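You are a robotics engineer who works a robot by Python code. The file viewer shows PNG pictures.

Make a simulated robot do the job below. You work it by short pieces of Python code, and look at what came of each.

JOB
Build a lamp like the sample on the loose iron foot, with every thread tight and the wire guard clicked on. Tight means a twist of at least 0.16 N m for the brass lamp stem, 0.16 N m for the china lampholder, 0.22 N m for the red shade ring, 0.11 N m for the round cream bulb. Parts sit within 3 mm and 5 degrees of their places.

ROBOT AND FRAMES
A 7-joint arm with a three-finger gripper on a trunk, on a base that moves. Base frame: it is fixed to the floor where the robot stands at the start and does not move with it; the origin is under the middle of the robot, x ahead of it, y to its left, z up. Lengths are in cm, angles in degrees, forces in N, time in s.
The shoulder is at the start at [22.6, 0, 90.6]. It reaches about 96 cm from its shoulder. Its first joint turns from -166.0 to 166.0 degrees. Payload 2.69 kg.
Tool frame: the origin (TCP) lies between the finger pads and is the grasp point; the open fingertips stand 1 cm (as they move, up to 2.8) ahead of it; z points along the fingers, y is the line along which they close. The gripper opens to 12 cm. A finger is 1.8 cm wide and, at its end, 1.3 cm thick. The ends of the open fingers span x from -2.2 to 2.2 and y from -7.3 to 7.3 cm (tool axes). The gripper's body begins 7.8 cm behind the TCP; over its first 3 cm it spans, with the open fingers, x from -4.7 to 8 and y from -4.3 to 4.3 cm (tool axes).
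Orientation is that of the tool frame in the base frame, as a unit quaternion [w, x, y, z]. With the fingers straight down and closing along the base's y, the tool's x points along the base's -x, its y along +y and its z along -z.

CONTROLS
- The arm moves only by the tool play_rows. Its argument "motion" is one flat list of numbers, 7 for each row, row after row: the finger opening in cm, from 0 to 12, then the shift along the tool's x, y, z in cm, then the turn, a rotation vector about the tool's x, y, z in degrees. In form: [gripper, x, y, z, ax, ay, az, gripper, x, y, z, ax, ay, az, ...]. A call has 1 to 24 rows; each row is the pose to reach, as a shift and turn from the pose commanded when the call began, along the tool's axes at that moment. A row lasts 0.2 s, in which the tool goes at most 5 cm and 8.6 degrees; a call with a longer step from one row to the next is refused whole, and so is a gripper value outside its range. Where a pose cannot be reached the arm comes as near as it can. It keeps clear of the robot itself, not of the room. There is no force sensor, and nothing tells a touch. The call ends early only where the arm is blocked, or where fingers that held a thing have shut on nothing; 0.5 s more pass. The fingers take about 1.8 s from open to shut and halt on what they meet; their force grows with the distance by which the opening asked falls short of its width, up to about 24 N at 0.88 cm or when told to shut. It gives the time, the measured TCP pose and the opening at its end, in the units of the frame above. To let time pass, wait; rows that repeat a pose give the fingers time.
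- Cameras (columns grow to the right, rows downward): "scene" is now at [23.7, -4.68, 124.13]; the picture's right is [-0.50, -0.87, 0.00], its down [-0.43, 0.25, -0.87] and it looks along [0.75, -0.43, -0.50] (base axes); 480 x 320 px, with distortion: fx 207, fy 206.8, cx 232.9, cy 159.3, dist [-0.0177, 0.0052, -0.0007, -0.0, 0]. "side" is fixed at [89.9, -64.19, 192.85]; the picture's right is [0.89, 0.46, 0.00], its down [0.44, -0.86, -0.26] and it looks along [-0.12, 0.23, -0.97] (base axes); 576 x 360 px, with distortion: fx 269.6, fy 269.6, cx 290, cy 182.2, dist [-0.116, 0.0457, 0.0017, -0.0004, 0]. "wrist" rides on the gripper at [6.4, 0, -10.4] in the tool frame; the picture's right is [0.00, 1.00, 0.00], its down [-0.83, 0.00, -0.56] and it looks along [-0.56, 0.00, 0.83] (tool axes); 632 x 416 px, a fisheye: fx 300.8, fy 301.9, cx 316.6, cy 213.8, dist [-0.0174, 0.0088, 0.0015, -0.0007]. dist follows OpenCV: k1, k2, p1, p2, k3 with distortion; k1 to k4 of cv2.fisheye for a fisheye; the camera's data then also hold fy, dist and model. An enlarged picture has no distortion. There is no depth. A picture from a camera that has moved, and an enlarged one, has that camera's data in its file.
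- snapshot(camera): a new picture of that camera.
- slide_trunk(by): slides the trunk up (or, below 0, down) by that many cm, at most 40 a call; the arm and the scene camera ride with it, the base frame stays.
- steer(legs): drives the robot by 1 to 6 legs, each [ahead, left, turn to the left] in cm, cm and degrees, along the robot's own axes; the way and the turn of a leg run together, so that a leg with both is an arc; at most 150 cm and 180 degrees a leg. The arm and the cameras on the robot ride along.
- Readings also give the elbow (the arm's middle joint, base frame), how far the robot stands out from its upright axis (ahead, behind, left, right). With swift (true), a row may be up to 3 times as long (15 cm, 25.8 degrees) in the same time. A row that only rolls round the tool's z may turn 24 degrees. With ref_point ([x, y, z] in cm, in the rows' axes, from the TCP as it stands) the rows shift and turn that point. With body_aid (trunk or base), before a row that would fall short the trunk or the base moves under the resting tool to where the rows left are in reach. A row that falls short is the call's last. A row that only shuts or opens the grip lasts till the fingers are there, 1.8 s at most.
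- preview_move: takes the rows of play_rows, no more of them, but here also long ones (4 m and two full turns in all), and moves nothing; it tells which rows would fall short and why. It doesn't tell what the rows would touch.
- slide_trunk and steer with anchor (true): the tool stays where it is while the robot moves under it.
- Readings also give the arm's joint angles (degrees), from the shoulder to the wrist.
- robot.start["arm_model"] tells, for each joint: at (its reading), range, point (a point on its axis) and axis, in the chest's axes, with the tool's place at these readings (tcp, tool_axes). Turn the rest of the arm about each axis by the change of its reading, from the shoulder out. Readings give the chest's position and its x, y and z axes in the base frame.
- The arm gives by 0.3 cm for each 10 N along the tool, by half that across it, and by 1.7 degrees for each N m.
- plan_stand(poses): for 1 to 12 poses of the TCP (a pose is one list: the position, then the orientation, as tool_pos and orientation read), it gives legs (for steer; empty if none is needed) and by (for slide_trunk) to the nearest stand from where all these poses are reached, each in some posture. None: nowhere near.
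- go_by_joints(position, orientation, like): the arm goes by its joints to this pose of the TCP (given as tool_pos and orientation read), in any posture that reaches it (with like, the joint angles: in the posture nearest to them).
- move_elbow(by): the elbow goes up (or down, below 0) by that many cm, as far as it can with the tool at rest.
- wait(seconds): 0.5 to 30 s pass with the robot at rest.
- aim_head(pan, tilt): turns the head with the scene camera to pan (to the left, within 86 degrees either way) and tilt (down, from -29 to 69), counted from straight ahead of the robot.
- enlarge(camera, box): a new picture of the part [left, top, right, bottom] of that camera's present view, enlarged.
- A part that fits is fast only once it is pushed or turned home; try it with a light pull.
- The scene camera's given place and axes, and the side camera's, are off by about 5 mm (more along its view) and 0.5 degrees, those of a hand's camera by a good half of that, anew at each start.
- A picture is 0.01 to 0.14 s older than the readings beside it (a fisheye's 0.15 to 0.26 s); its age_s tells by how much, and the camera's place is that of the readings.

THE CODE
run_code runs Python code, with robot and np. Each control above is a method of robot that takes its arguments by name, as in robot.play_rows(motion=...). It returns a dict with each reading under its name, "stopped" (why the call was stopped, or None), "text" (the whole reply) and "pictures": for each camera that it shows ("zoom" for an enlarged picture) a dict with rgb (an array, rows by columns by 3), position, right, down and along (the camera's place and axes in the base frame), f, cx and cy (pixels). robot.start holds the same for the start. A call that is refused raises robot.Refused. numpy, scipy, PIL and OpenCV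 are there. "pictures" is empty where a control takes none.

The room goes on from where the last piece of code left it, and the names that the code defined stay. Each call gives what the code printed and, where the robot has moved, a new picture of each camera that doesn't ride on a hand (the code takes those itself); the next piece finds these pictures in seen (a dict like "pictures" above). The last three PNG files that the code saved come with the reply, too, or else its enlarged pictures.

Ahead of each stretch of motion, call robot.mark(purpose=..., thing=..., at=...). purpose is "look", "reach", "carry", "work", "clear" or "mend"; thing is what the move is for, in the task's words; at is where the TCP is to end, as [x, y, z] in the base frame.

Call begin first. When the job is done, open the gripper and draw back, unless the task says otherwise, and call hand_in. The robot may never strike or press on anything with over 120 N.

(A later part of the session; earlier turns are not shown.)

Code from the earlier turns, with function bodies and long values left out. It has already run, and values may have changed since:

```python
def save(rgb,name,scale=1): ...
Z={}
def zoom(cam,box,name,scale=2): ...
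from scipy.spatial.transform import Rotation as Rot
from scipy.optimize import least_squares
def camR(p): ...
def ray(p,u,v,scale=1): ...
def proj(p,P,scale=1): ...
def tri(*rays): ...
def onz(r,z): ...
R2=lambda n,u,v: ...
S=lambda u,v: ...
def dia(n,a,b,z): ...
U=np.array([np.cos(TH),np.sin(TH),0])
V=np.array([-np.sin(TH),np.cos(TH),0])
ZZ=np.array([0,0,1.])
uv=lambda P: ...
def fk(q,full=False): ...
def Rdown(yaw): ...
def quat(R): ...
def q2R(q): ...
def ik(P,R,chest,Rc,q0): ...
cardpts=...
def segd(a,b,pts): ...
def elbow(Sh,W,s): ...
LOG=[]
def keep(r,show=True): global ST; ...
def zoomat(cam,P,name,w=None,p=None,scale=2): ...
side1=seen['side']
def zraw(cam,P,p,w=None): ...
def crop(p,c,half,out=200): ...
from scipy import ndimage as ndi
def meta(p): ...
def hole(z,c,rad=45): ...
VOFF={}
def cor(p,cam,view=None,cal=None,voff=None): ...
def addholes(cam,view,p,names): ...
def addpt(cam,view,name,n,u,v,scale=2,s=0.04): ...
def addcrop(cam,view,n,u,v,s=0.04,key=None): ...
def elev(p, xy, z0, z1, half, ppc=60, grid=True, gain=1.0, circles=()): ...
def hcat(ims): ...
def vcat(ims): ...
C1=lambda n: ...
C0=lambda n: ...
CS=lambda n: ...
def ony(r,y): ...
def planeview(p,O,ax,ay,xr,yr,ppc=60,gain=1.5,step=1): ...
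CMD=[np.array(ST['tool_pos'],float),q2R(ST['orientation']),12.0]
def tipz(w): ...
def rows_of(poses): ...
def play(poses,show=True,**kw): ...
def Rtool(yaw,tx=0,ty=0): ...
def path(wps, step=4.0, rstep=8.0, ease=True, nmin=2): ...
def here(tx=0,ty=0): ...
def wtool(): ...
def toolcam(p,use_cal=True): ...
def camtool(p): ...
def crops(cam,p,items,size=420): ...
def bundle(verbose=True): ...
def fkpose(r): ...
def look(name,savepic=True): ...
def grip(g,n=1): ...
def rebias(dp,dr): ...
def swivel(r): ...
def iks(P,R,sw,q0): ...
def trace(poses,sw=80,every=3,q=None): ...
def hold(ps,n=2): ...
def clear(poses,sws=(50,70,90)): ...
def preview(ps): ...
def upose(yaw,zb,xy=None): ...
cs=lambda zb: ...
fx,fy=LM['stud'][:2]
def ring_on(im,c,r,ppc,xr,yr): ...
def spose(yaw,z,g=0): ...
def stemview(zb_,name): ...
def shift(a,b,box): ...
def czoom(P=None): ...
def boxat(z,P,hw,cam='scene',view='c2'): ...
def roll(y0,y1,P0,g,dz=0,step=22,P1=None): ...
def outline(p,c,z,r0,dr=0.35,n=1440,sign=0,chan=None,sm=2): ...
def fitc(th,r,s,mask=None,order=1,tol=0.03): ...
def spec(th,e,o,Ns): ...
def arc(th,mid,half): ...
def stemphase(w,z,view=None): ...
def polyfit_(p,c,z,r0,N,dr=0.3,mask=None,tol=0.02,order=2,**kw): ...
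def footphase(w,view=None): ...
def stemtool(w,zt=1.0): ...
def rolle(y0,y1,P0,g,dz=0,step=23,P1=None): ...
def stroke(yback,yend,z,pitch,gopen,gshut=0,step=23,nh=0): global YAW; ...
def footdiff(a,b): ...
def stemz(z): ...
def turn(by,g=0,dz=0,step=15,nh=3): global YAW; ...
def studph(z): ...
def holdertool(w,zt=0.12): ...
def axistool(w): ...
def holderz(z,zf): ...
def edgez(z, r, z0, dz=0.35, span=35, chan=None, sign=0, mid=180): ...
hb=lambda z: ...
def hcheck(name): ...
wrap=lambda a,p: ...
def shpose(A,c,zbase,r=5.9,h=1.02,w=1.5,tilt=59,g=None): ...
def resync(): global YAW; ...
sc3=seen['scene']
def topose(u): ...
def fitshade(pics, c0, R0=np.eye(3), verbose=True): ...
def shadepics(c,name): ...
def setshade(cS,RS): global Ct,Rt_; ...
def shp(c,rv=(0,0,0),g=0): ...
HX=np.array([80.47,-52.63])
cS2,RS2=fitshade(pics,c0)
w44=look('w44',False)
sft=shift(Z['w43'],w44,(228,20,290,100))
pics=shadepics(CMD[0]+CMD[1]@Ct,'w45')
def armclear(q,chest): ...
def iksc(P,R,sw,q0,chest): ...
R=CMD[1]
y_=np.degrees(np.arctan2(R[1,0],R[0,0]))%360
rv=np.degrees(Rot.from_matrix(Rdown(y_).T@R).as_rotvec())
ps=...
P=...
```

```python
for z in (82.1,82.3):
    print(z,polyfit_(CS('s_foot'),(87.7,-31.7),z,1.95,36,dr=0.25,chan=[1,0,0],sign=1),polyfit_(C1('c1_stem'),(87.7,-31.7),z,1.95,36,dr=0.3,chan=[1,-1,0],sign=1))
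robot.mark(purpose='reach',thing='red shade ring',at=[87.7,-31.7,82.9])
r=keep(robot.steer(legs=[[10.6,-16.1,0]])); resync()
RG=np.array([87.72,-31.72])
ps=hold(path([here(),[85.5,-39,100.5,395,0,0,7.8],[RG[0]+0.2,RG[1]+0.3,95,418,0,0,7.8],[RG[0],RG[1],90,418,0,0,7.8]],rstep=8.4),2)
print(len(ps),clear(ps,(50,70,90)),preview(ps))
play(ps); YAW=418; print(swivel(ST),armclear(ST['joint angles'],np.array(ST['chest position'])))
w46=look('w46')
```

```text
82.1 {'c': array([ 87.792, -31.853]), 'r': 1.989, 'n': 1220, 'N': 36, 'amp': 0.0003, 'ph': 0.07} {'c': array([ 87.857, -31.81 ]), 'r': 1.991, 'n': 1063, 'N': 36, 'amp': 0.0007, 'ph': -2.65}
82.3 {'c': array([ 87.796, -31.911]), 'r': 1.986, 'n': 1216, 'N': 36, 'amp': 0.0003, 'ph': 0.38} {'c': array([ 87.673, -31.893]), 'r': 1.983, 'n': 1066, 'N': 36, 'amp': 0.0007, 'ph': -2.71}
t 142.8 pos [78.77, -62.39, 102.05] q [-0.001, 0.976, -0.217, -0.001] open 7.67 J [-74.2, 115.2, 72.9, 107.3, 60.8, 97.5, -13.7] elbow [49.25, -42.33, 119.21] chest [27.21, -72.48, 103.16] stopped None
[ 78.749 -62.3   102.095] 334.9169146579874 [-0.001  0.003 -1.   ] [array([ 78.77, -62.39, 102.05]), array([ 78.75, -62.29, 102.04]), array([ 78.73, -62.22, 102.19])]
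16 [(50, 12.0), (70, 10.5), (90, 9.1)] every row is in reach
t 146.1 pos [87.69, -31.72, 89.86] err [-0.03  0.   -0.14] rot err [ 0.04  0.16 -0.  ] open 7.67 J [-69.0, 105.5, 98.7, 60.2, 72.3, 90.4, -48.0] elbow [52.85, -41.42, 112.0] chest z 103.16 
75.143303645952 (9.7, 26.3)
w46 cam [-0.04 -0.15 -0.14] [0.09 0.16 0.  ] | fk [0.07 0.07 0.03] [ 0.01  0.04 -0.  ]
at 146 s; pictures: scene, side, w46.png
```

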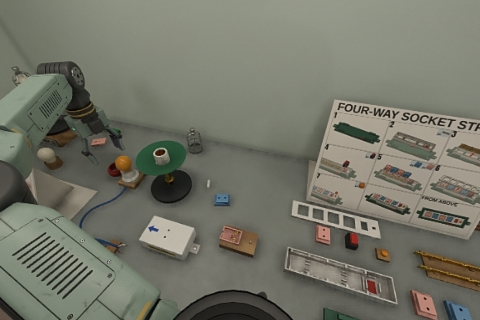

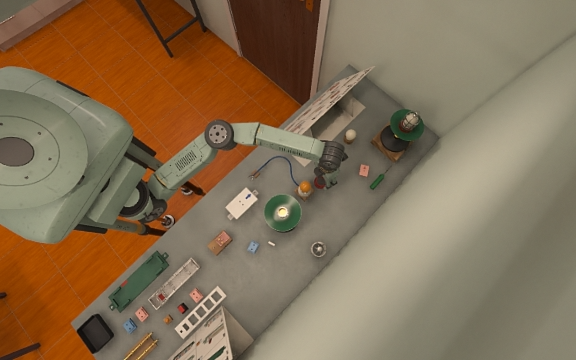

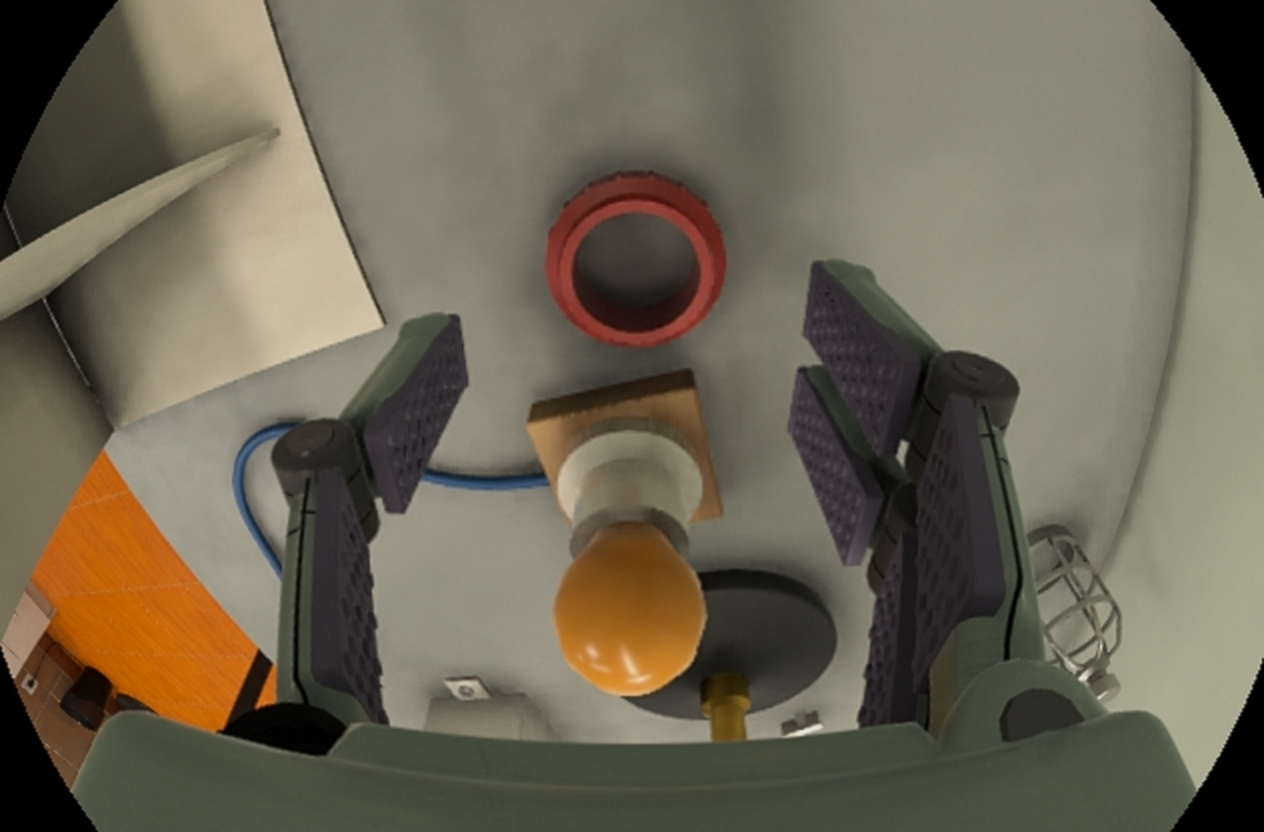

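```python
sc4=seen['scene']; addholes('scene','c4',sc4,['b1','b2','w1','w2','p1','p2']); bundle(False); print(VOFF['c4'])
zr=zraw('wrist',[87.8,-31.85,81.5],w46,w=125)
for z in (82.0,82.17,82.3):
    print(z,polyfit_(cor(zr,'wrist'),(87.8,-31.85),z,1.99,range(30,50),dr=0.25,chan=[1,0,0],sign=1),polyfit_(toolcam(zr),(0,0.1),89.92-z,1.99,range(30,50),dr=0.25,chan=[1,0,0],sign=1))
print('orange',tri(ray(cor(w46,'wrist'),629,617,2),ray(CS('s_foot'),517,175,2),ray(C0('c_foot'),93,345,2)))
Z['c4_bulb']=zraw('scene',[90.4,-8,84],sc4); save(Z['c4_bulb']['rgb'],'c_a.png',2)
save(hcat([elev(cor(Z['c4_bulb'],'scene','c4'),(90.5,-8.1),77,90,4,gain=1.8),elev(CS('s_bulb'),(90.5,-8.1),75,92,4,gain=1.4,ppc=46),zr['rgb']]),'ly.png')
for sw in (70,80,90):
    q,E=iksc(np.array([87.8,-31.85,82.9]),Rdown(418),sw,np.array(ST['joint angles']),np.array(ST['chest position'])); print(sw,armclear(q,np.array(ST['chest position'])))
zoomat('side',[76,-31,110],'s_a',p=side1,w=130)
```

```text
c4 b1 0.05; c4 b2 0.06; c4 w1 0.05; c4 w2 0.05; c4 p1 0.05; c4 p2 0.05; 
rms 0.014 []
[ 0.004  0.011  0.014 -0.028  0.008  0.004]
82.0 {'c': array([ 87.723, -32.035]), 'r': 1.993, 'n': 1440, 'N': 36, 'amp': 0.003, 'ph': -1.33} {'c': array([-0.131,  0.15 ]), 'r': 1.999, 'n': 1440, 'N': 36, 'amp': 0.003, 'ph': -0.64}
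82.17 {'c': array([ 87.754, -31.984]), 'r': 1.974, 'n': 1440, 'N': 36, 'amp': 0.003, 'ph': -1.33} {'c': array([-0.072,  0.149]), 'r': 1.98, 'n': 1440, 'N': 36, 'amp': 0.003, 'ph': -0.64}
82.3 {'c': array([ 87.777, -31.946]), 'r': 1.959, 'n': 1440, 'N': 36, 'amp': 0.0029, 'ph': -1.33} {'c': array([-0.026,  0.148]), 'r': 1.965, 'n': 1440, 'N': 36, 'amp': 0.003, 'ph': -0.64}
orange (array([ 83.328, -38.743,  88.537]), [0.1, 0.02, 0.09])
70 (6.6, 25.4)
80 (6.1, 24.4)
90 (5.9, 23.4)
at 146 s; pictures: c_a.png, ly.png, s_a.png
```

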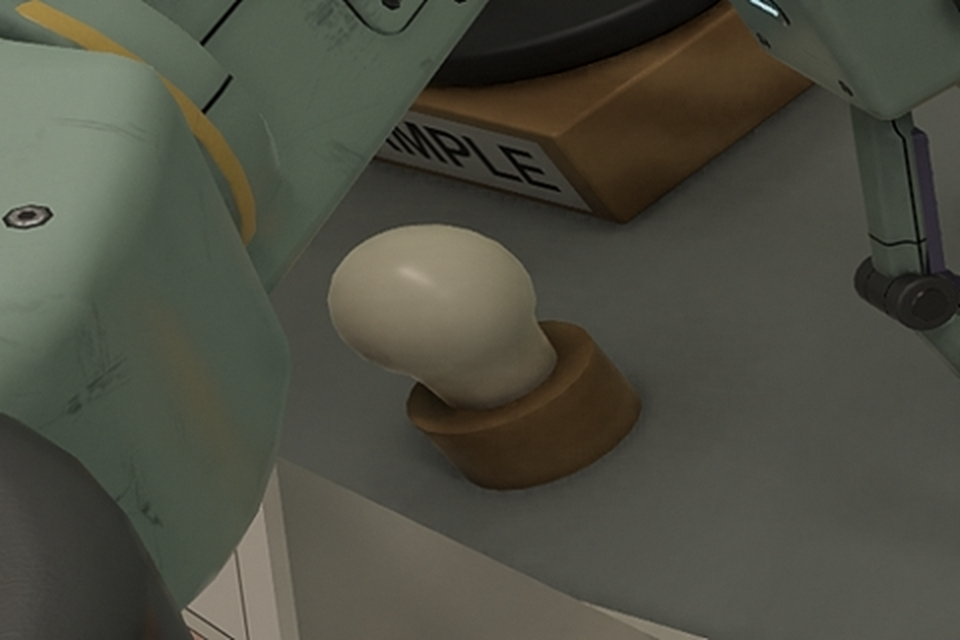

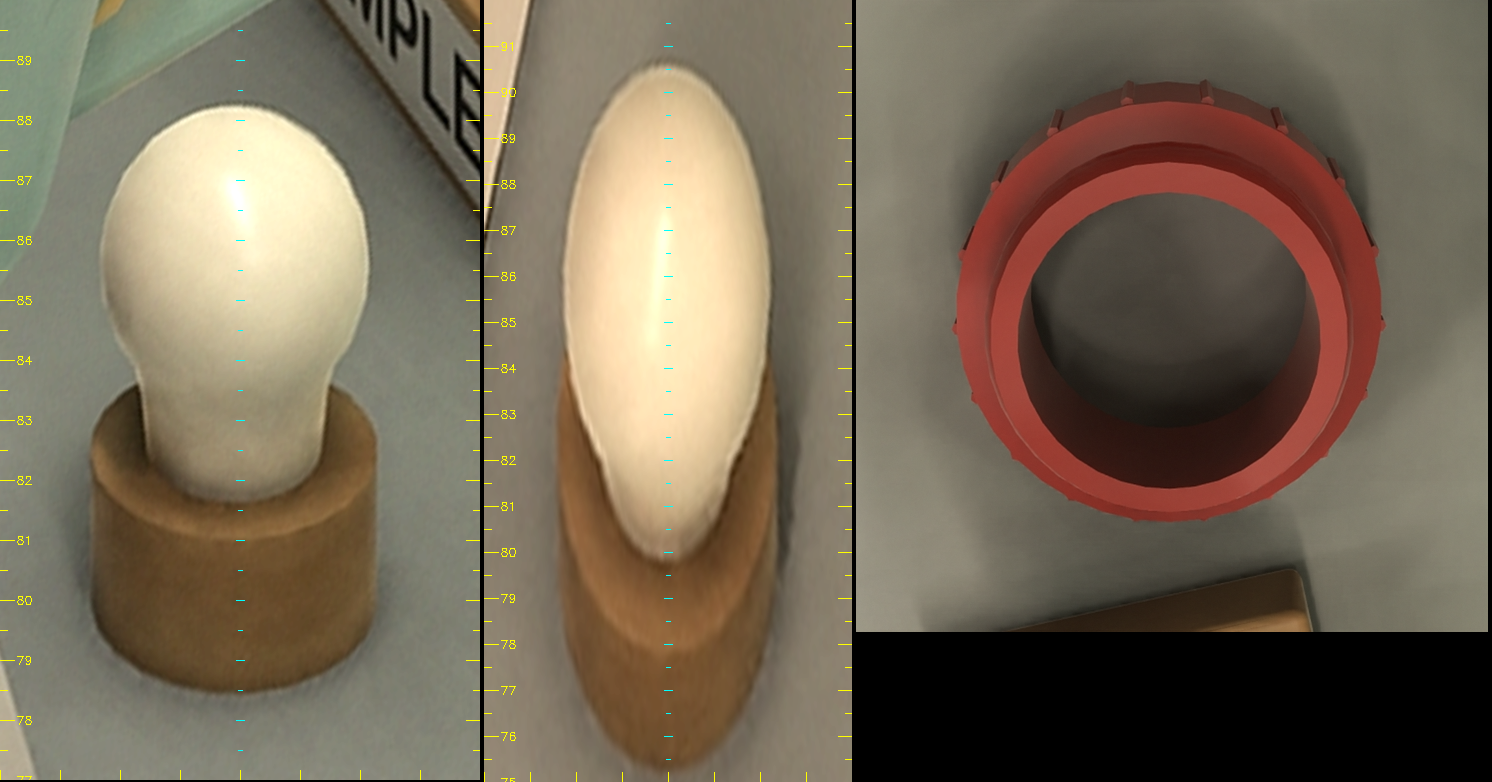

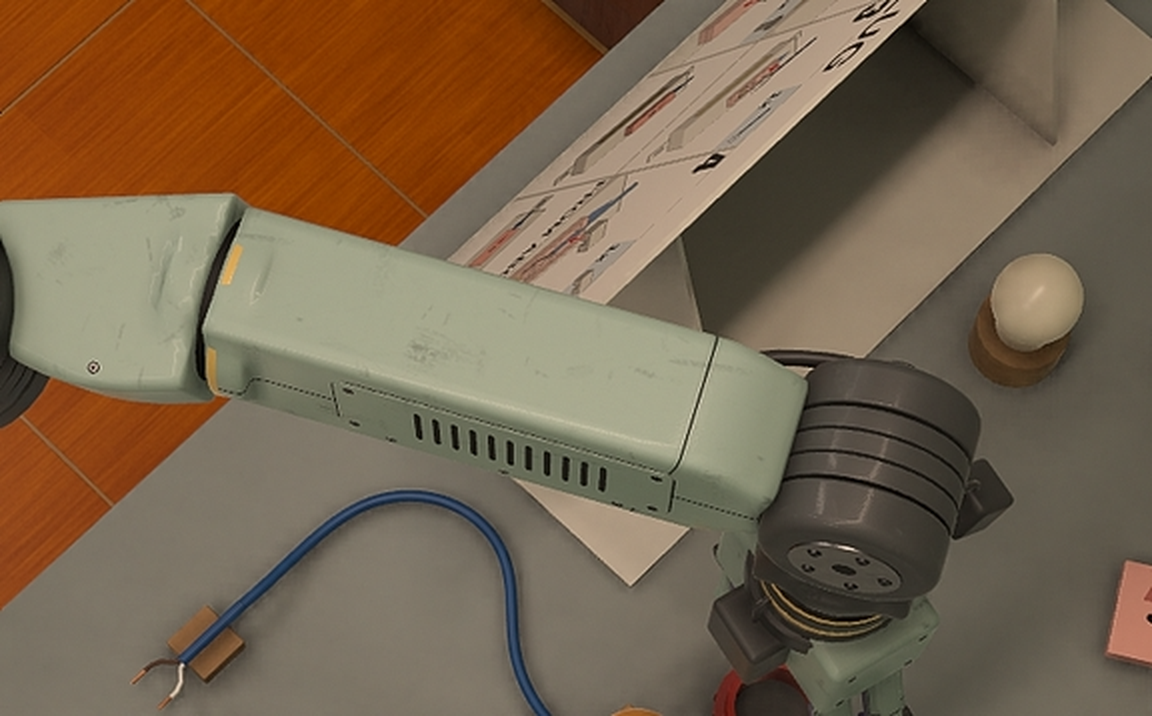

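```python
RP=np.array([87.78,-31.84,82.97]); Rr=Rdown(418)
ps=path([here(),list(RP)+[418,0,0,7.3]],step=2.5)+[(RP,Rr,6.8),(RP,Rr,5.25),(RP,Rr,5.25),(RP,Rr,5.25)]
play(ps); print(armclear(ST['joint angles'],np.array(ST['chest position'])))
def ringtool(w,zt=0.75):
    z=zraw('wrist',CMD[0]-ZZ*1.2,w,w=190); t=toolcam(z)
    d=polyfit_(t,(0,0.05),zt,1.985,36,dr=0.2,chan=[1,-1,0],sign=1,tol=0.012); print('ring bore in tool',d); return z,d
w47=look('w47'); z47,d=ringtool(w47)
robot.mark(purpose='carry',thing='red shade ring',at=[80.47,-52.63,96.5])
play([(RP+ZZ*d,Rr,5.25) for d in (0.25,0.7,1.3,1.8)])
w48=look('w48',False); z48,d=ringtool(w48); save(hcat([z47['rgb'],z48['rgb']]),'ly.png')
```

```text
t 149.0 pos [87.86, -31.88, 83.02] err [ 0.08 -0.04  0.05] rot err [ 0.04  0.16 -0.  ] open 5.74 J [-69.7, 100.7, 101.6, 63.3, 75.3, 84.6, -49.8] elbow [52.84, -40.6, 108.99] chest z 103.16 
(6.4, 25.0)
w47 cam [ 0.07 -0.13  0.03] [0.11 0.09 0.02] | fk [0.06 0.04 0.18] [ 0.12 -0.04  0.04]
ring bore in tool {'c': array([0.073, 0.034]), 'r': 1.98, 'n': 1389, 'N': 36, 'amp': 0.0028, 'ph': -0.4}
t 150.3 pos [87.73, -31.79, 84.74] err [-0.05  0.05 -0.03] rot err [ 0.04  0.16 -0.  ] open 5.74 J [-69.7, 101.9, 100.9, 62.9, 74.5, 86.0, -49.5] elbow [52.45, -40.29, 109.64] chest z 103.16 
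w48 cam [-0.02 -0.07 -0.05] [-0.    0.04 -0.02] | fk [-0.02  0.07  0.02] [0.07 0.07 0.06]
ring bore in tool {'c': array([0.071, 0.035]), 'r': 1.979, 'n': 1361, 'N': 36, 'amp': 0.003, 'ph': -0.39}
at 150 s; pictures: scene, side, w47.png, ly.png
```

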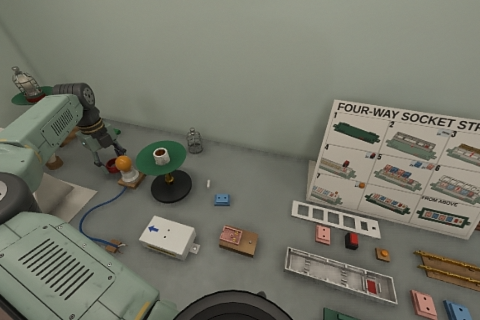

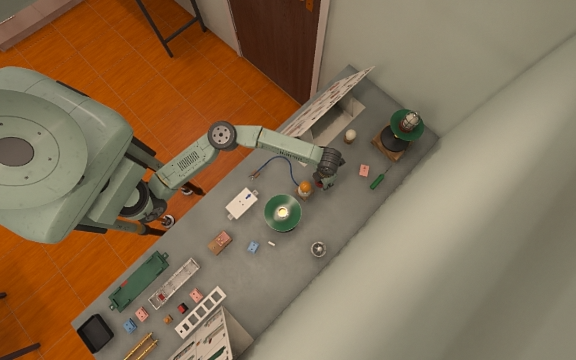

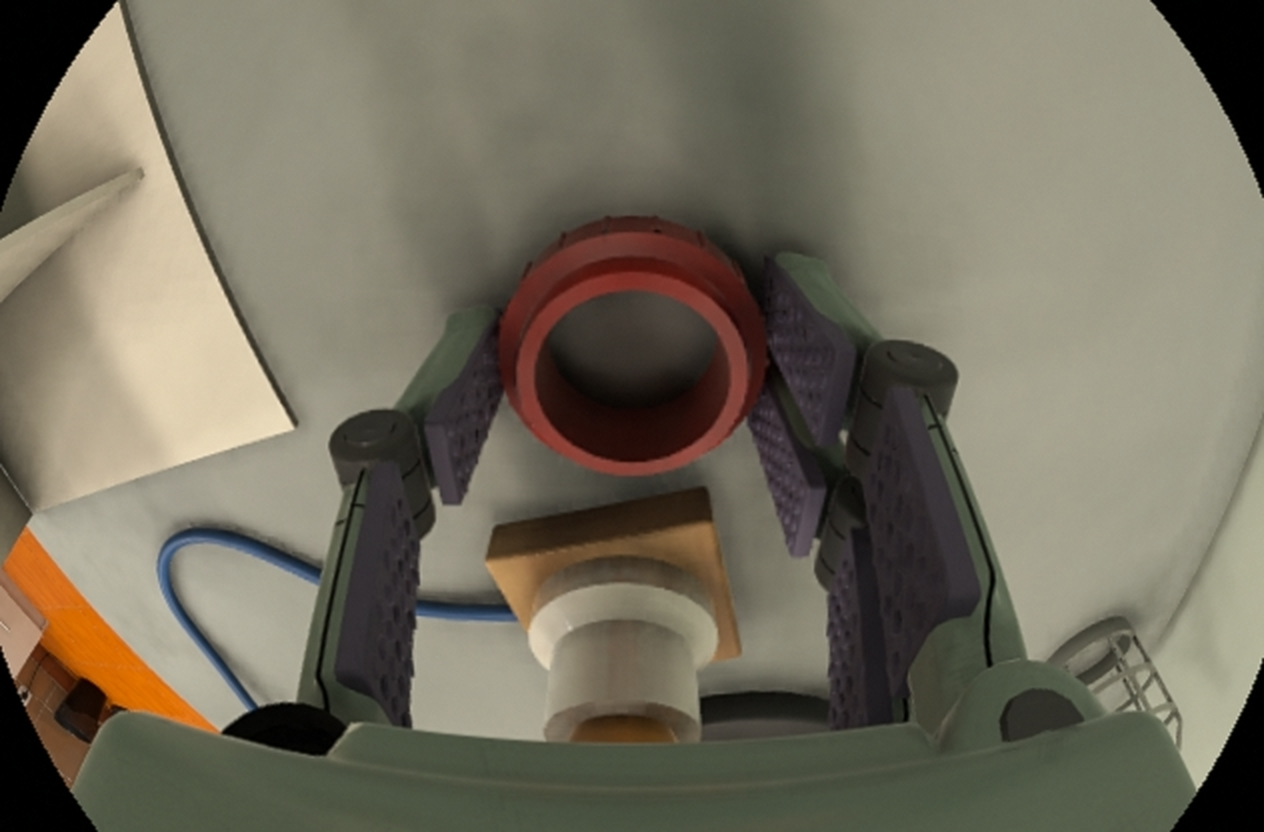

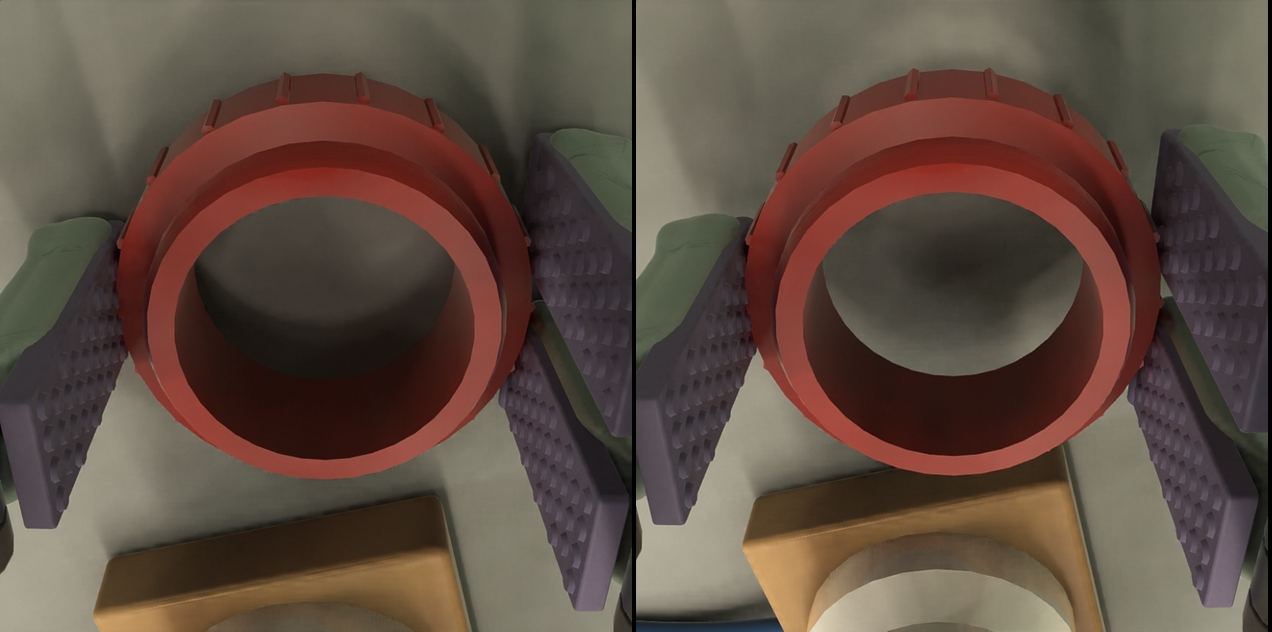

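```python
ch=np.array(ST['chest position'])
for y,sw in ((498,76),(162,91)): print(y,iksc(np.array([fx,fy,97.]),Rdown(y),sw,np.array([-60,105,80,100,70,90,-160. if y>300 else 160]),ch)[0].round(0))
ps=hold(path([here(),[87.9,-31.8,94.5,420,0,0,5.25],[85.5,-39,100.2,450,0,0,5.25],[80.9,-51.3,100.2,492,0,0,5.25],[HX[0],HX[1],99.3,497,0,0,5.25]],step=3.2,rstep=8.4),2)
print(len(ps),clear(ps,(70,90)),preview(ps))
play(ps); YAW=497
w49=look('w49'); z49,d=ringtool(w49,0.85); zc49=zraw('scene',[fx,fy,93],sc4)
t=toolcam(z49); h=CMD[0][2]-95.6
print('mouth',polyfit_(t,(0,0),h,1.43,36,dr=0.25,mask=lambda th:arc(th,180,80),sign=1,tol=0.015))
print('rim',polyfit_(t,(0,0),h,1.815,36,dr=0.2,mask=lambda th:arc(th,180,60),chan=[1,0,1],sign=-1,tol=0.015))
print('ring lower bore',polyfit_(t,(0,0),3.1,1.985,36,dr=0.15,mask=lambda th:arc(th,180,70),chan=[1,-1,0],sign=1,tol=0.015))
save(hcat([z49['rgb'],elev(cor(zc49,'scene','c4'),HX,89,100,4.5,gain=1.8,circles=[(2.9,96.2),(1.9,94)])]),'ly.png')
```

```text
498 [ -80.  113.   82.  102.   66.   92. -162.]
162 [-77. 102.  74. 102.  75. 103. 170.]
17 [(70, 8.5), (90, 7.5)] every row is in reach
t 153.8 pos [80.45, -52.48, 99.2] err [-0.02  0.15 -0.1 ] rot err [-0.21  0.08  0.18] open 5.74 J [-79.8, 114.7, 80.6, 100.2, 63.8, 94.0, -160.6] elbow [46.42, -41.03, 118.71] chest z 103.2 
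w49 cam [ 0.02  0.16 -0.09] [-0.17  0.1   0.08] | fk [0.04 0.12 0.07] [-0.22 -0.05  0.24]
ring bore in tool {'c': array([0.01 , 0.039]), 'r': 2.0, 'n': 1333, 'N': 36, 'amp': 0.0031, 'ph': -0.35}
mouth {'c': array([-0.303,  0.042]), 'r': 1.111, 'n': 167, 'N': 36, 'amp': 0.0021, 'ph': -3.65}
rim {'c': array([0.017, 0.006]), 'r': 1.823, 'n': 116, 'N': 36, 'amp': 0.0016, 'ph': 1.52}
ring lower bore {'c': array([-0.022,  0.035]), 'r': 2.003, 'n': 560, 'N': 36, 'amp': 0.0031, 'ph': -0.27}
at 154 s; pictures: scene, side, w49.png, ly.png
```

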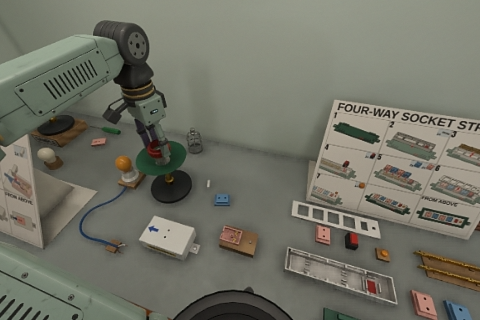

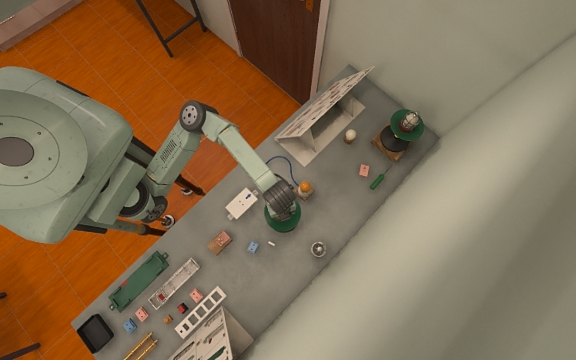

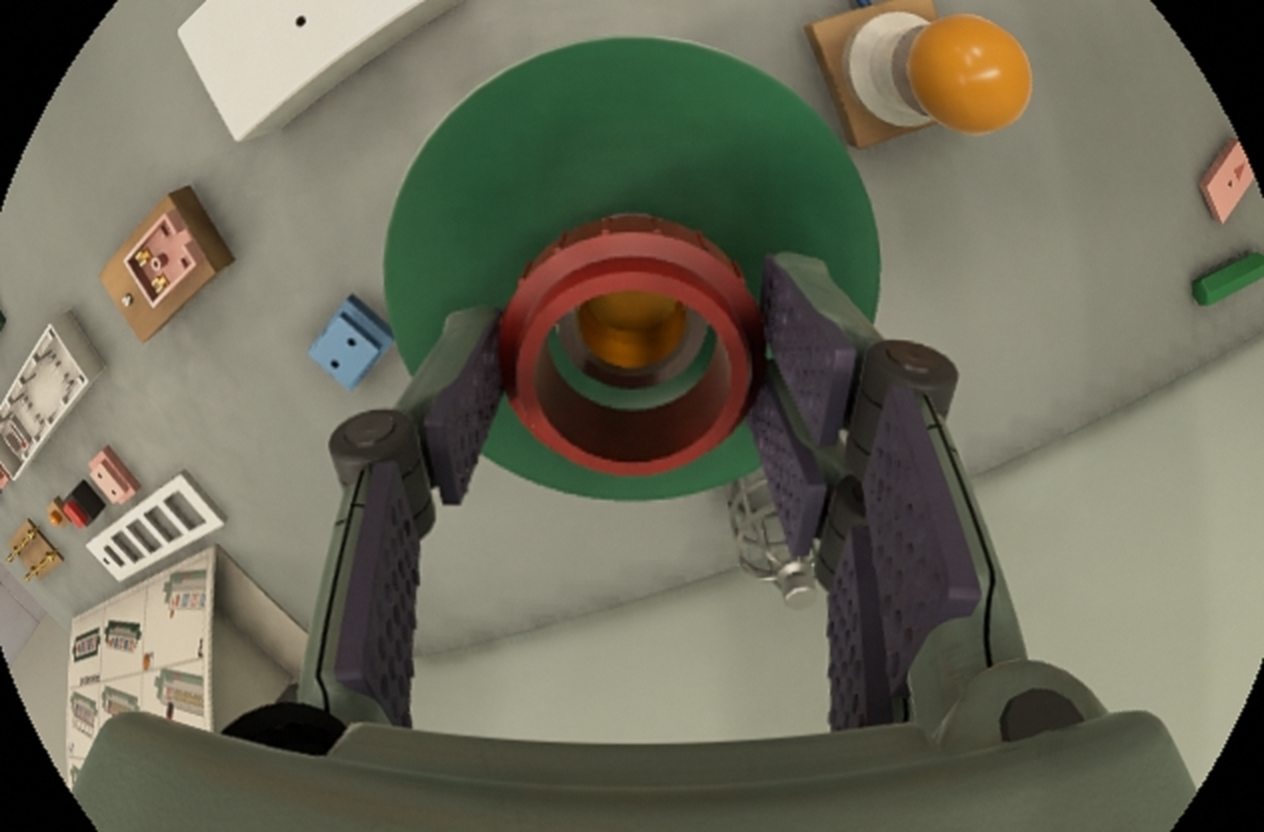

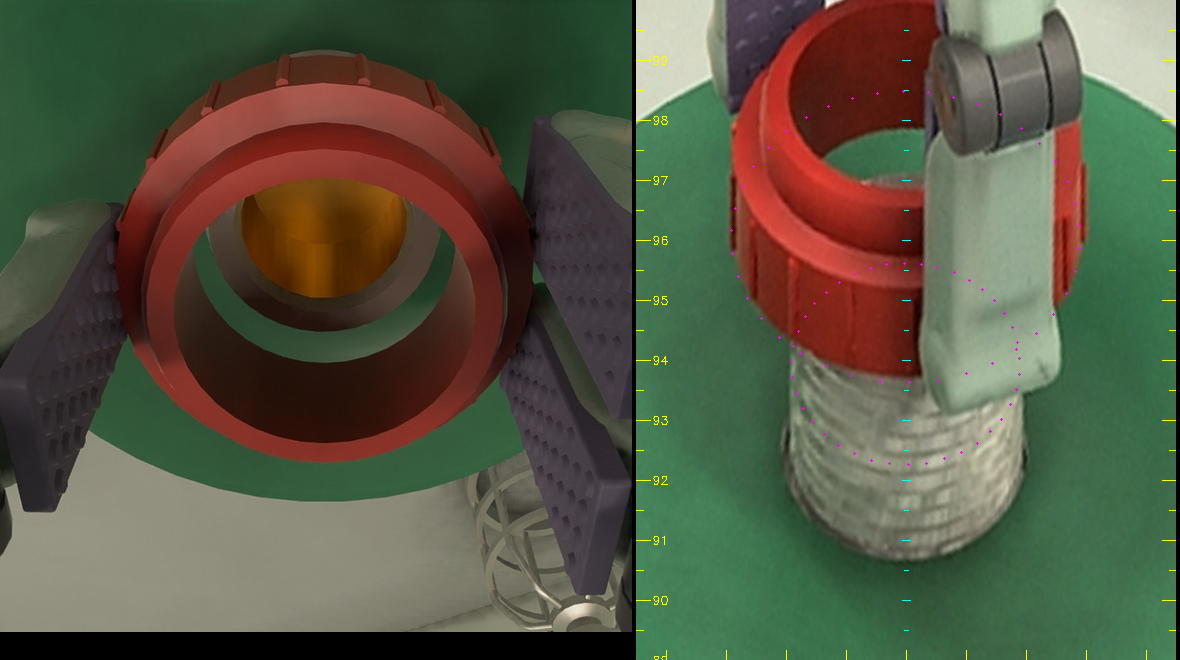

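```python
AX=HX+[-0.03,-0.05]
def zerr():
    p=robot.snapshot(camera='wrist')['pictures']['wrist']
    return np.mean([ST['tool_pos'][2],camtool(p)[0][2],fkpose(ST)[0][2]])-CMD[0][2],p
def lower(zs,g,ref,box,lim=0.13):
    for zz in zs:
        play([(np.r_[AX,z],CMD[1],g) for z in np.atleast_1d(zz)],show=False)
        e,p=zerr(); s=shift(ref,p,box); print(zz,round(e,2),s,ST['opening'])
        if e>lim or s is None or np.abs(s).max()>1.3: break
lower([[98.9,98.5,98.0],[97.5],[97.0],[96.5],[96.15],[95.85]],5.25,w49,(275,112,360,140))
w50=look('w50'); z50,d=ringtool(w50,0.85); zc50=zraw('scene',[fx,fy,90],sc4)
save(hcat([z50['rgb'],elev(cor(zc50,'scene','c4'),HX,88,99,4.5,gain=1.8,circles=[(2.9,CMD[0][2]-3.1),(1.815,95.6)])]),'ly.png')
```

```text
[98.9, 98.5, 98.0] -0.02 [-0.11  0.05] 5.74
[97.5] 0.05 [-0.05  0.04] 5.74
[97.0] -0.03 [-0.07  0.05] 5.74
[96.5] 0.01 [-0.04  0.07] 5.74
[96.15] 0.29 [-0.04 -0.4 ] 5.74
w50 cam [0.2  0.08 0.3 ] [ 0.02 -0.04  0.04] | fk [-0.04 -0.01  0.25] [-0.06 -0.07  0.01]
ring bore in tool {'c': array([0.033, 0.037]), 'r': 1.995, 'n': 1354, 'N': 36, 'amp': 0.0029, 'ph': -0.01}
at 157 s; pictures: scene, side, w50.png, ly.png
```

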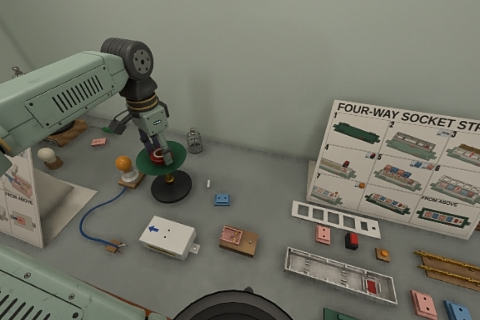

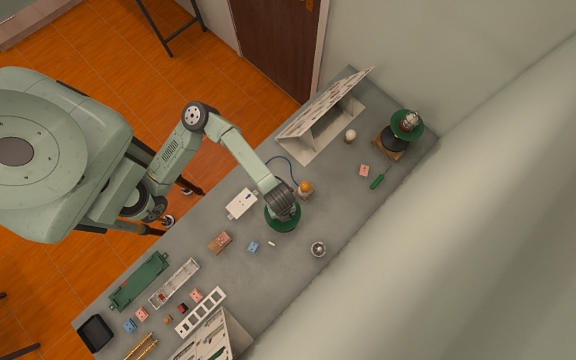

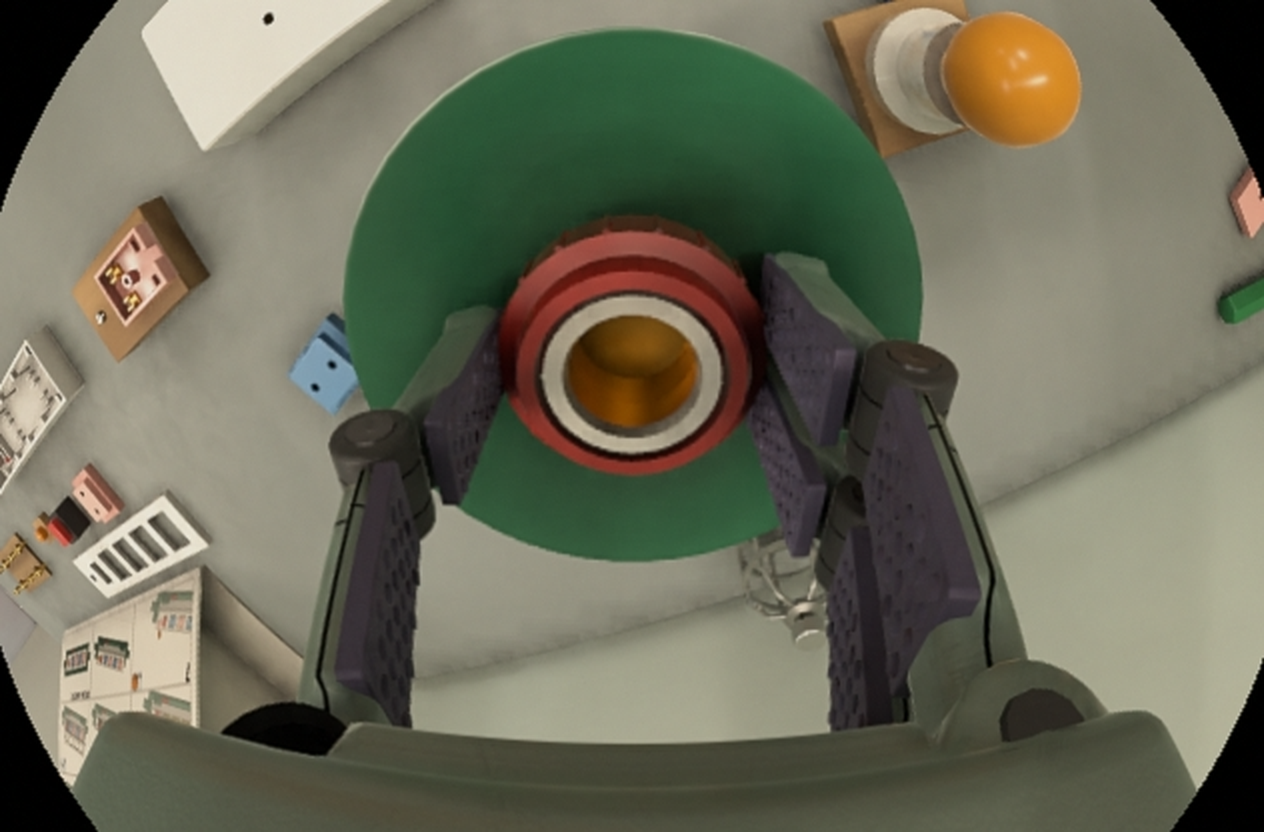

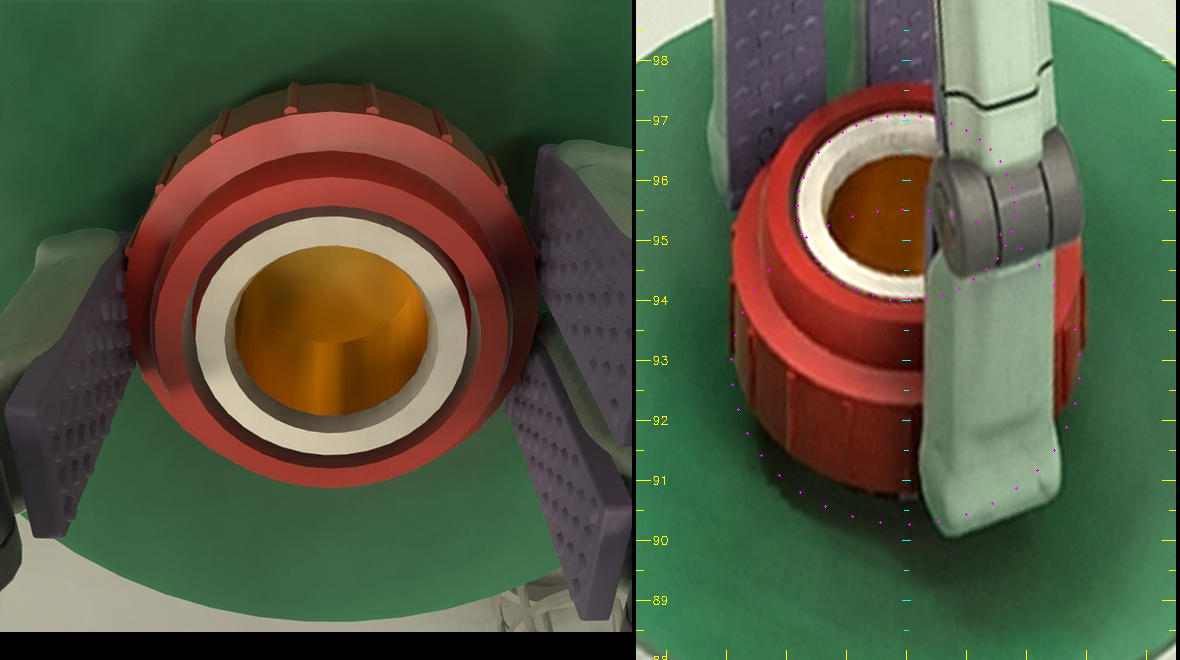

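```python
def footdiff(a,b,view='c4',az=25):
    out=[]
    for z in (a,b):
        p=cor(z,'scene',view); th,rr,s=outline(p,(fx,fy),81.3,6.5,dr=0.25,sign=1); c,e,o=fitc(th,rr,s,arc(th,az-80,25),order=1,tol=0.025); out.append((e,o))
def ringcheck(name):
    w=look(name,False); z=zraw('wrist',CMD[0]-ZZ*1.2,w,w=190); t=toolcam(z); h=CMD[0][2]-95.6+0.05
    m=polyfit_(t,(0,0.03),h,1.815,36,dr=0.3,chan=[0,1,0],sign=-1,mask=lambda th:arc(th,180,85),tol=0.012)
    h=-9.77+(h+9.77)*1.815/m['r']; m=polyfit_(t,m['c'],h,1.815,36,dr=0.2,chan=[0,1,0],sign=-1,mask=lambda th:arc(th,180,85),tol=0.012)
    print('holder',round(h,2),m,'world phase',round(wrap(YAW-m['ph'],10),2))
    zc=zraw('scene',[fx,fy,90],sc4); Z[name+'c']=zc; Z[name+'z']=z
    return z,zc,m,h
def ringdz(zc,z0,view='c4',mid=205,span=(-45,-10)):
    p=cor(zc,'scene',view); th=np.radians(np.linspace(mid+span[0],mid+span[1],60)); zs=np.linspace(z0-.5,z0+.5,201)
    P=np.stack([np.broadcast_to(HX[0]+2.9*np.cos(th)[:,None],(60,201)),np.broadcast_to(HX[1]+2.9*np.sin(th)[:,None],(60,201)),np.broadcast_to(zs,(60,201))],-1)
    m=proj(p,P.reshape(-1,3)); I=np.median(ndi.map_coordinates(p['rgb'][...,0].astype(float),[m[:,1],m[:,0]],order=1).reshape(60,201),0)
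    return round(float(zs[ndi.gaussian_filter1d(I,6,order=1).argmax()]),3)
z,zc,m,h=ringcheck('w50'); print('shoulder',ringdz(zc,94.8))
robot.mark(purpose='work',thing='red shade ring',at=[80.44,-52.68,95.9])
play(hold(rolle(497,164,np.r_[AX,96.27],5.25,dz=-0.22),2)); YAW=164
z51,zc51,m,h=ringcheck('w51'); print('shoulder',ringdz(zc51,94.6))
save(hcat([z51['rgb'],elev(cor(zc51,'scene','c4'),HX,88,99,4.5,gain=1.8,circles=[(2.9,93.1),(1.815,95.6)])]),'ly.png')
```

```text
w50 cam [0.2  0.08 0.3 ] [ 0.02 -0.04  0.04] | fk [-0.04 -0.01  0.25] [-0.06 -0.07  0.01]
holder 0.9 {'c': array([0.061, 0.038]), 'r': 1.815, 'n': 679, 'N': 36, 'amp': 0.0027, 'ph': 2.99} world phase 4.01
shoulder 94.945
t 160.8 pos [80.46, -52.55, 96.14] err [0.02 0.13 0.09] rot err [ 0.03  0.23 -0.21] open 5.66 J [-77.7, 102.2, 74.9, 102.7, 74.5, 101.8, 168.0] elbow [48.12, -39.42, 111.59] chest z 103.13 
w51 cam [0.04 0.13 0.11] [ 0.03  0.11 -0.2 ] | fk [-0.05  0.17  0.24] [ 0.08  0.11 -0.15]
holder 0.56 {'c': array([0.045, 0.041]), 'r': 1.815, 'n': 679, 'N': 36, 'amp': 0.0028, 'ph': 0.13} world phase 3.87
shoulder 94.645
at 161 s; pictures: scene, side, ly.png
```

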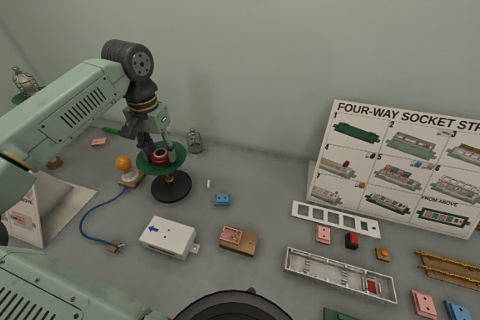

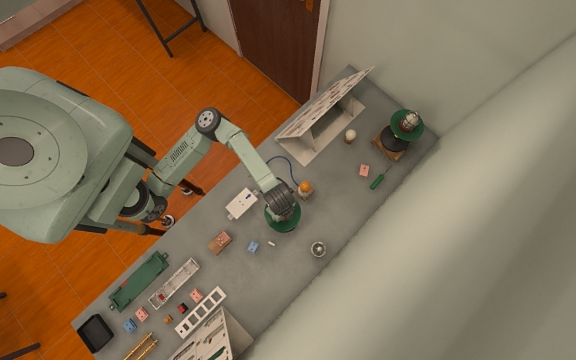

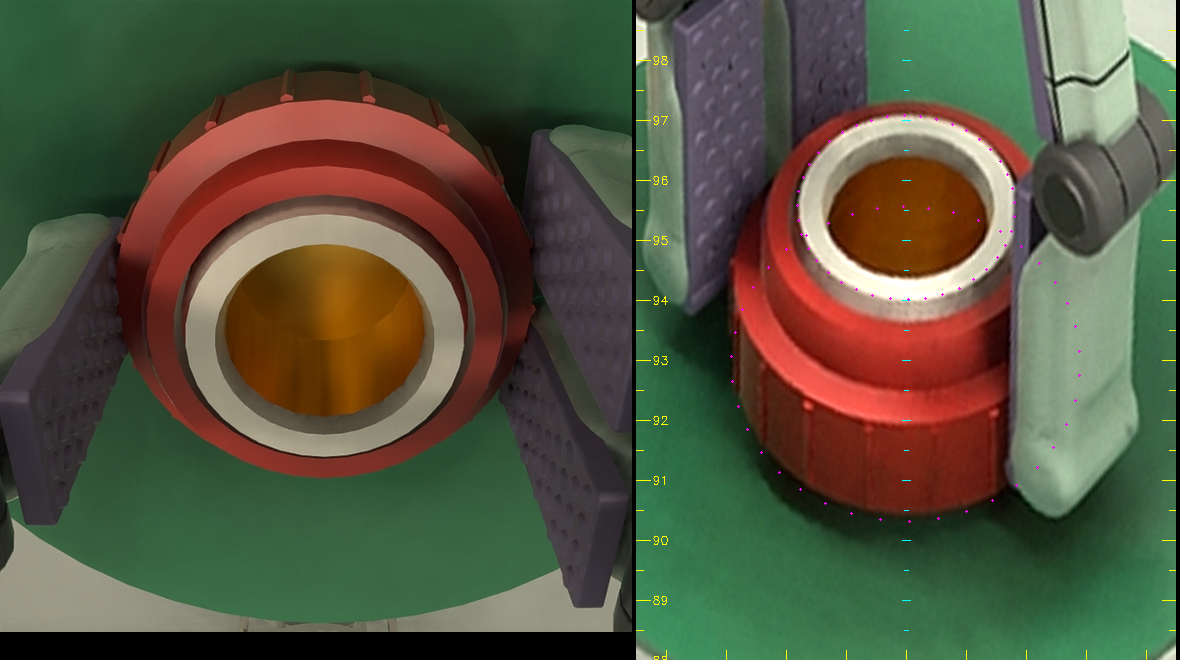

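```python
AX=np.array([80.45,-52.72])
stroke(501,163,96.28,0.3,7.0,gshut=5.25,nh=0)
zc=zraw('scene',[fx,fy,90],sc4); s2=ringdz(zc,94.35); print('shoulder',s2)
if abs(s2-94.36)<0.08:
    stroke(501,163,96.25,0.3,7.0,gshut=5.25,nh=2)
z52,zc52,m,h=ringcheck('w52'); print('shoulder',ringdz(zc52,94.1)); ringtool(Z['w52'],1.2)
save(hcat([z52['rgb'],elev(cor(zc52,'scene','c4'),HX,88,99,4.5,gain=1.8,circles=[(2.9,92.62),(1.815,95.6)])]),'ly.png')
```

```text
t 165.5 pos [80.49, -52.57, 96.34] err [0.04 0.15 0.06] rot err [0.25 0.03 0.21] open 5.66 J [-79.8, 112.3, 82.4, 102.9, 66.8, 92.0, -166.1] elbow [46.6, -40.59, 117.18] chest z 103.01 
t 169.1 pos [80.44, -52.61, 96.05] err [-0.01  0.11  0.05] rot err [ 0.23 -0.03 -0.14] open 5.62 J [-77.5, 101.1, 74.2, 103.1, 75.6, 102.5, 168.5] elbow [47.77, -38.89, 110.99] chest z 103.05 
shoulder 94.35
t 174.1 pos [80.42, -52.66, 96.2] err [-0.03  0.06 -0.05] rot err [ 0.07 -0.15 -0.01] open 5.74 J [-80.1, 113.9, 83.6, 102.9, 65.5, 90.4, -165.3] elbow [46.32, -40.98, 118.25] chest z 103.08 
t 177.8 pos [80.56, -52.65, 96.06] err [0.11 0.07 0.09] rot err [ 0.1  -0.13 -0.36] open 5.68 J [-77.0, 99.2, 72.8, 103.1, 76.9, 104.2, 168.3] elbow [48.14, -38.89, 109.54] chest z 103.05 
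w52 cam [ 0.15  0.05 -0.04] [-0.08 -0.25 -0.29] | fk [0.15 0.01 0.04] [ 0.03 -0.21 -0.36]
holder 0.37 {'c': array([0.077, 0.058]), 'r': 1.815, 'n': 679, 'N': 36, 'amp': 0.0029, 'ph': -0.29} world phase 3.29
shoulder 94.085
ring bore in tool {'c': array([0.005, 0.061]), 'r': 2.018, 'n': 470, 'N': 36, 'amp': 0.0028, 'ph': 4.5}
at 178 s; pictures: scene, side, ly.png
```

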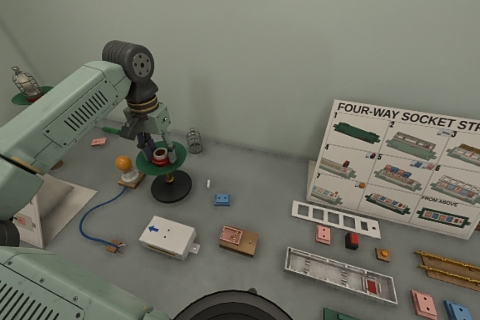

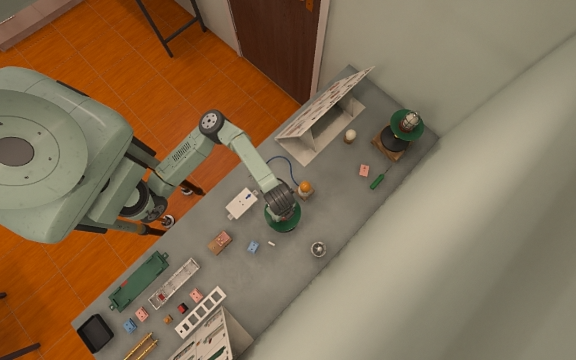

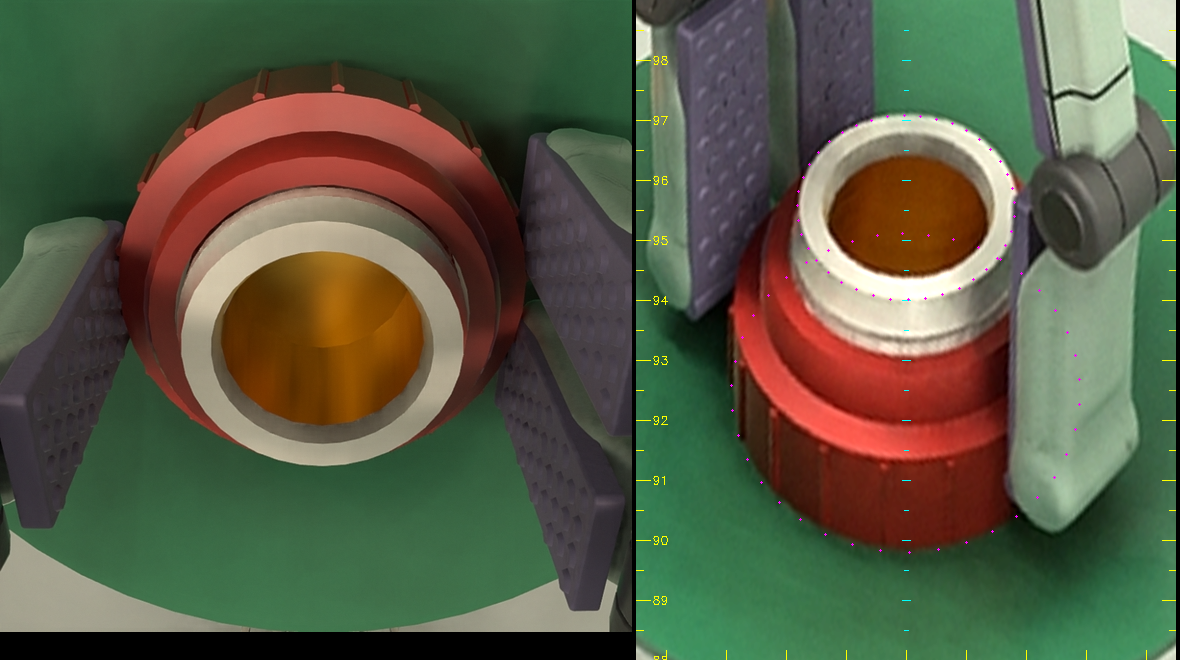

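```python
stroke(263,182,96.1,1.1,7.0,gshut=5.05,step=14,nh=2)
z53,zc53,m,h=ringcheck('w53'); print('shoulder',ringdz(zc53,94.05)); ringtool(Z['w53'],1.25); print('no slip would be',wrap(4.5+100.4,10))
save(hcat([z53['rgb'],elev(cor(zc53,'scene','c4'),HX,88,99,4.5,gain=1.8,circles=[(2.9,92.62),(1.815,95.6)])]),'ly.png')
```

```text
t 181.2 pos [80.44, -52.51, 96.13] err [-0.01  0.21  0.03] rot err [0.17 0.15 0.03] open 5.68 J [-79.7, 112.2, 82.4, 102.7, 66.8, 92.3, 72.1] elbow [46.56, -40.35, 116.9] chest z 102.91 
t 183.1 pos [80.4, -52.68, 95.96] err [-0.05  0.04  0.11] rot err [ 0.12 -0.23  0.64] open 5.68 J [-78.1, 102.9, 75.5, 103.1, 74.1, 100.6, 149.2] elbow [47.56, -39.21, 112.1] chest z 102.91 
w53 cam [-0.    0.15  0.08] [-0.04 -0.27  0.76] | fk [0.05 0.09 0.13] [ 0.1  -0.28  0.73]
holder 0.46 {'c': array([0.055, 0.089]), 'r': 1.815, 'n': 679, 'N': 36, 'amp': 0.0027, 'ph': -1.02} world phase 3.02
shoulder 94.02
ring bore in tool {'c': array([0.052, 0.09 ]), 'r': 1.989, 'n': 619, 'N': 36, 'amp': 0.0026, 'ph': 1.51}
no slip would be 4.900000000000006
at 183 s; pictures: scene, side, ly.png
```

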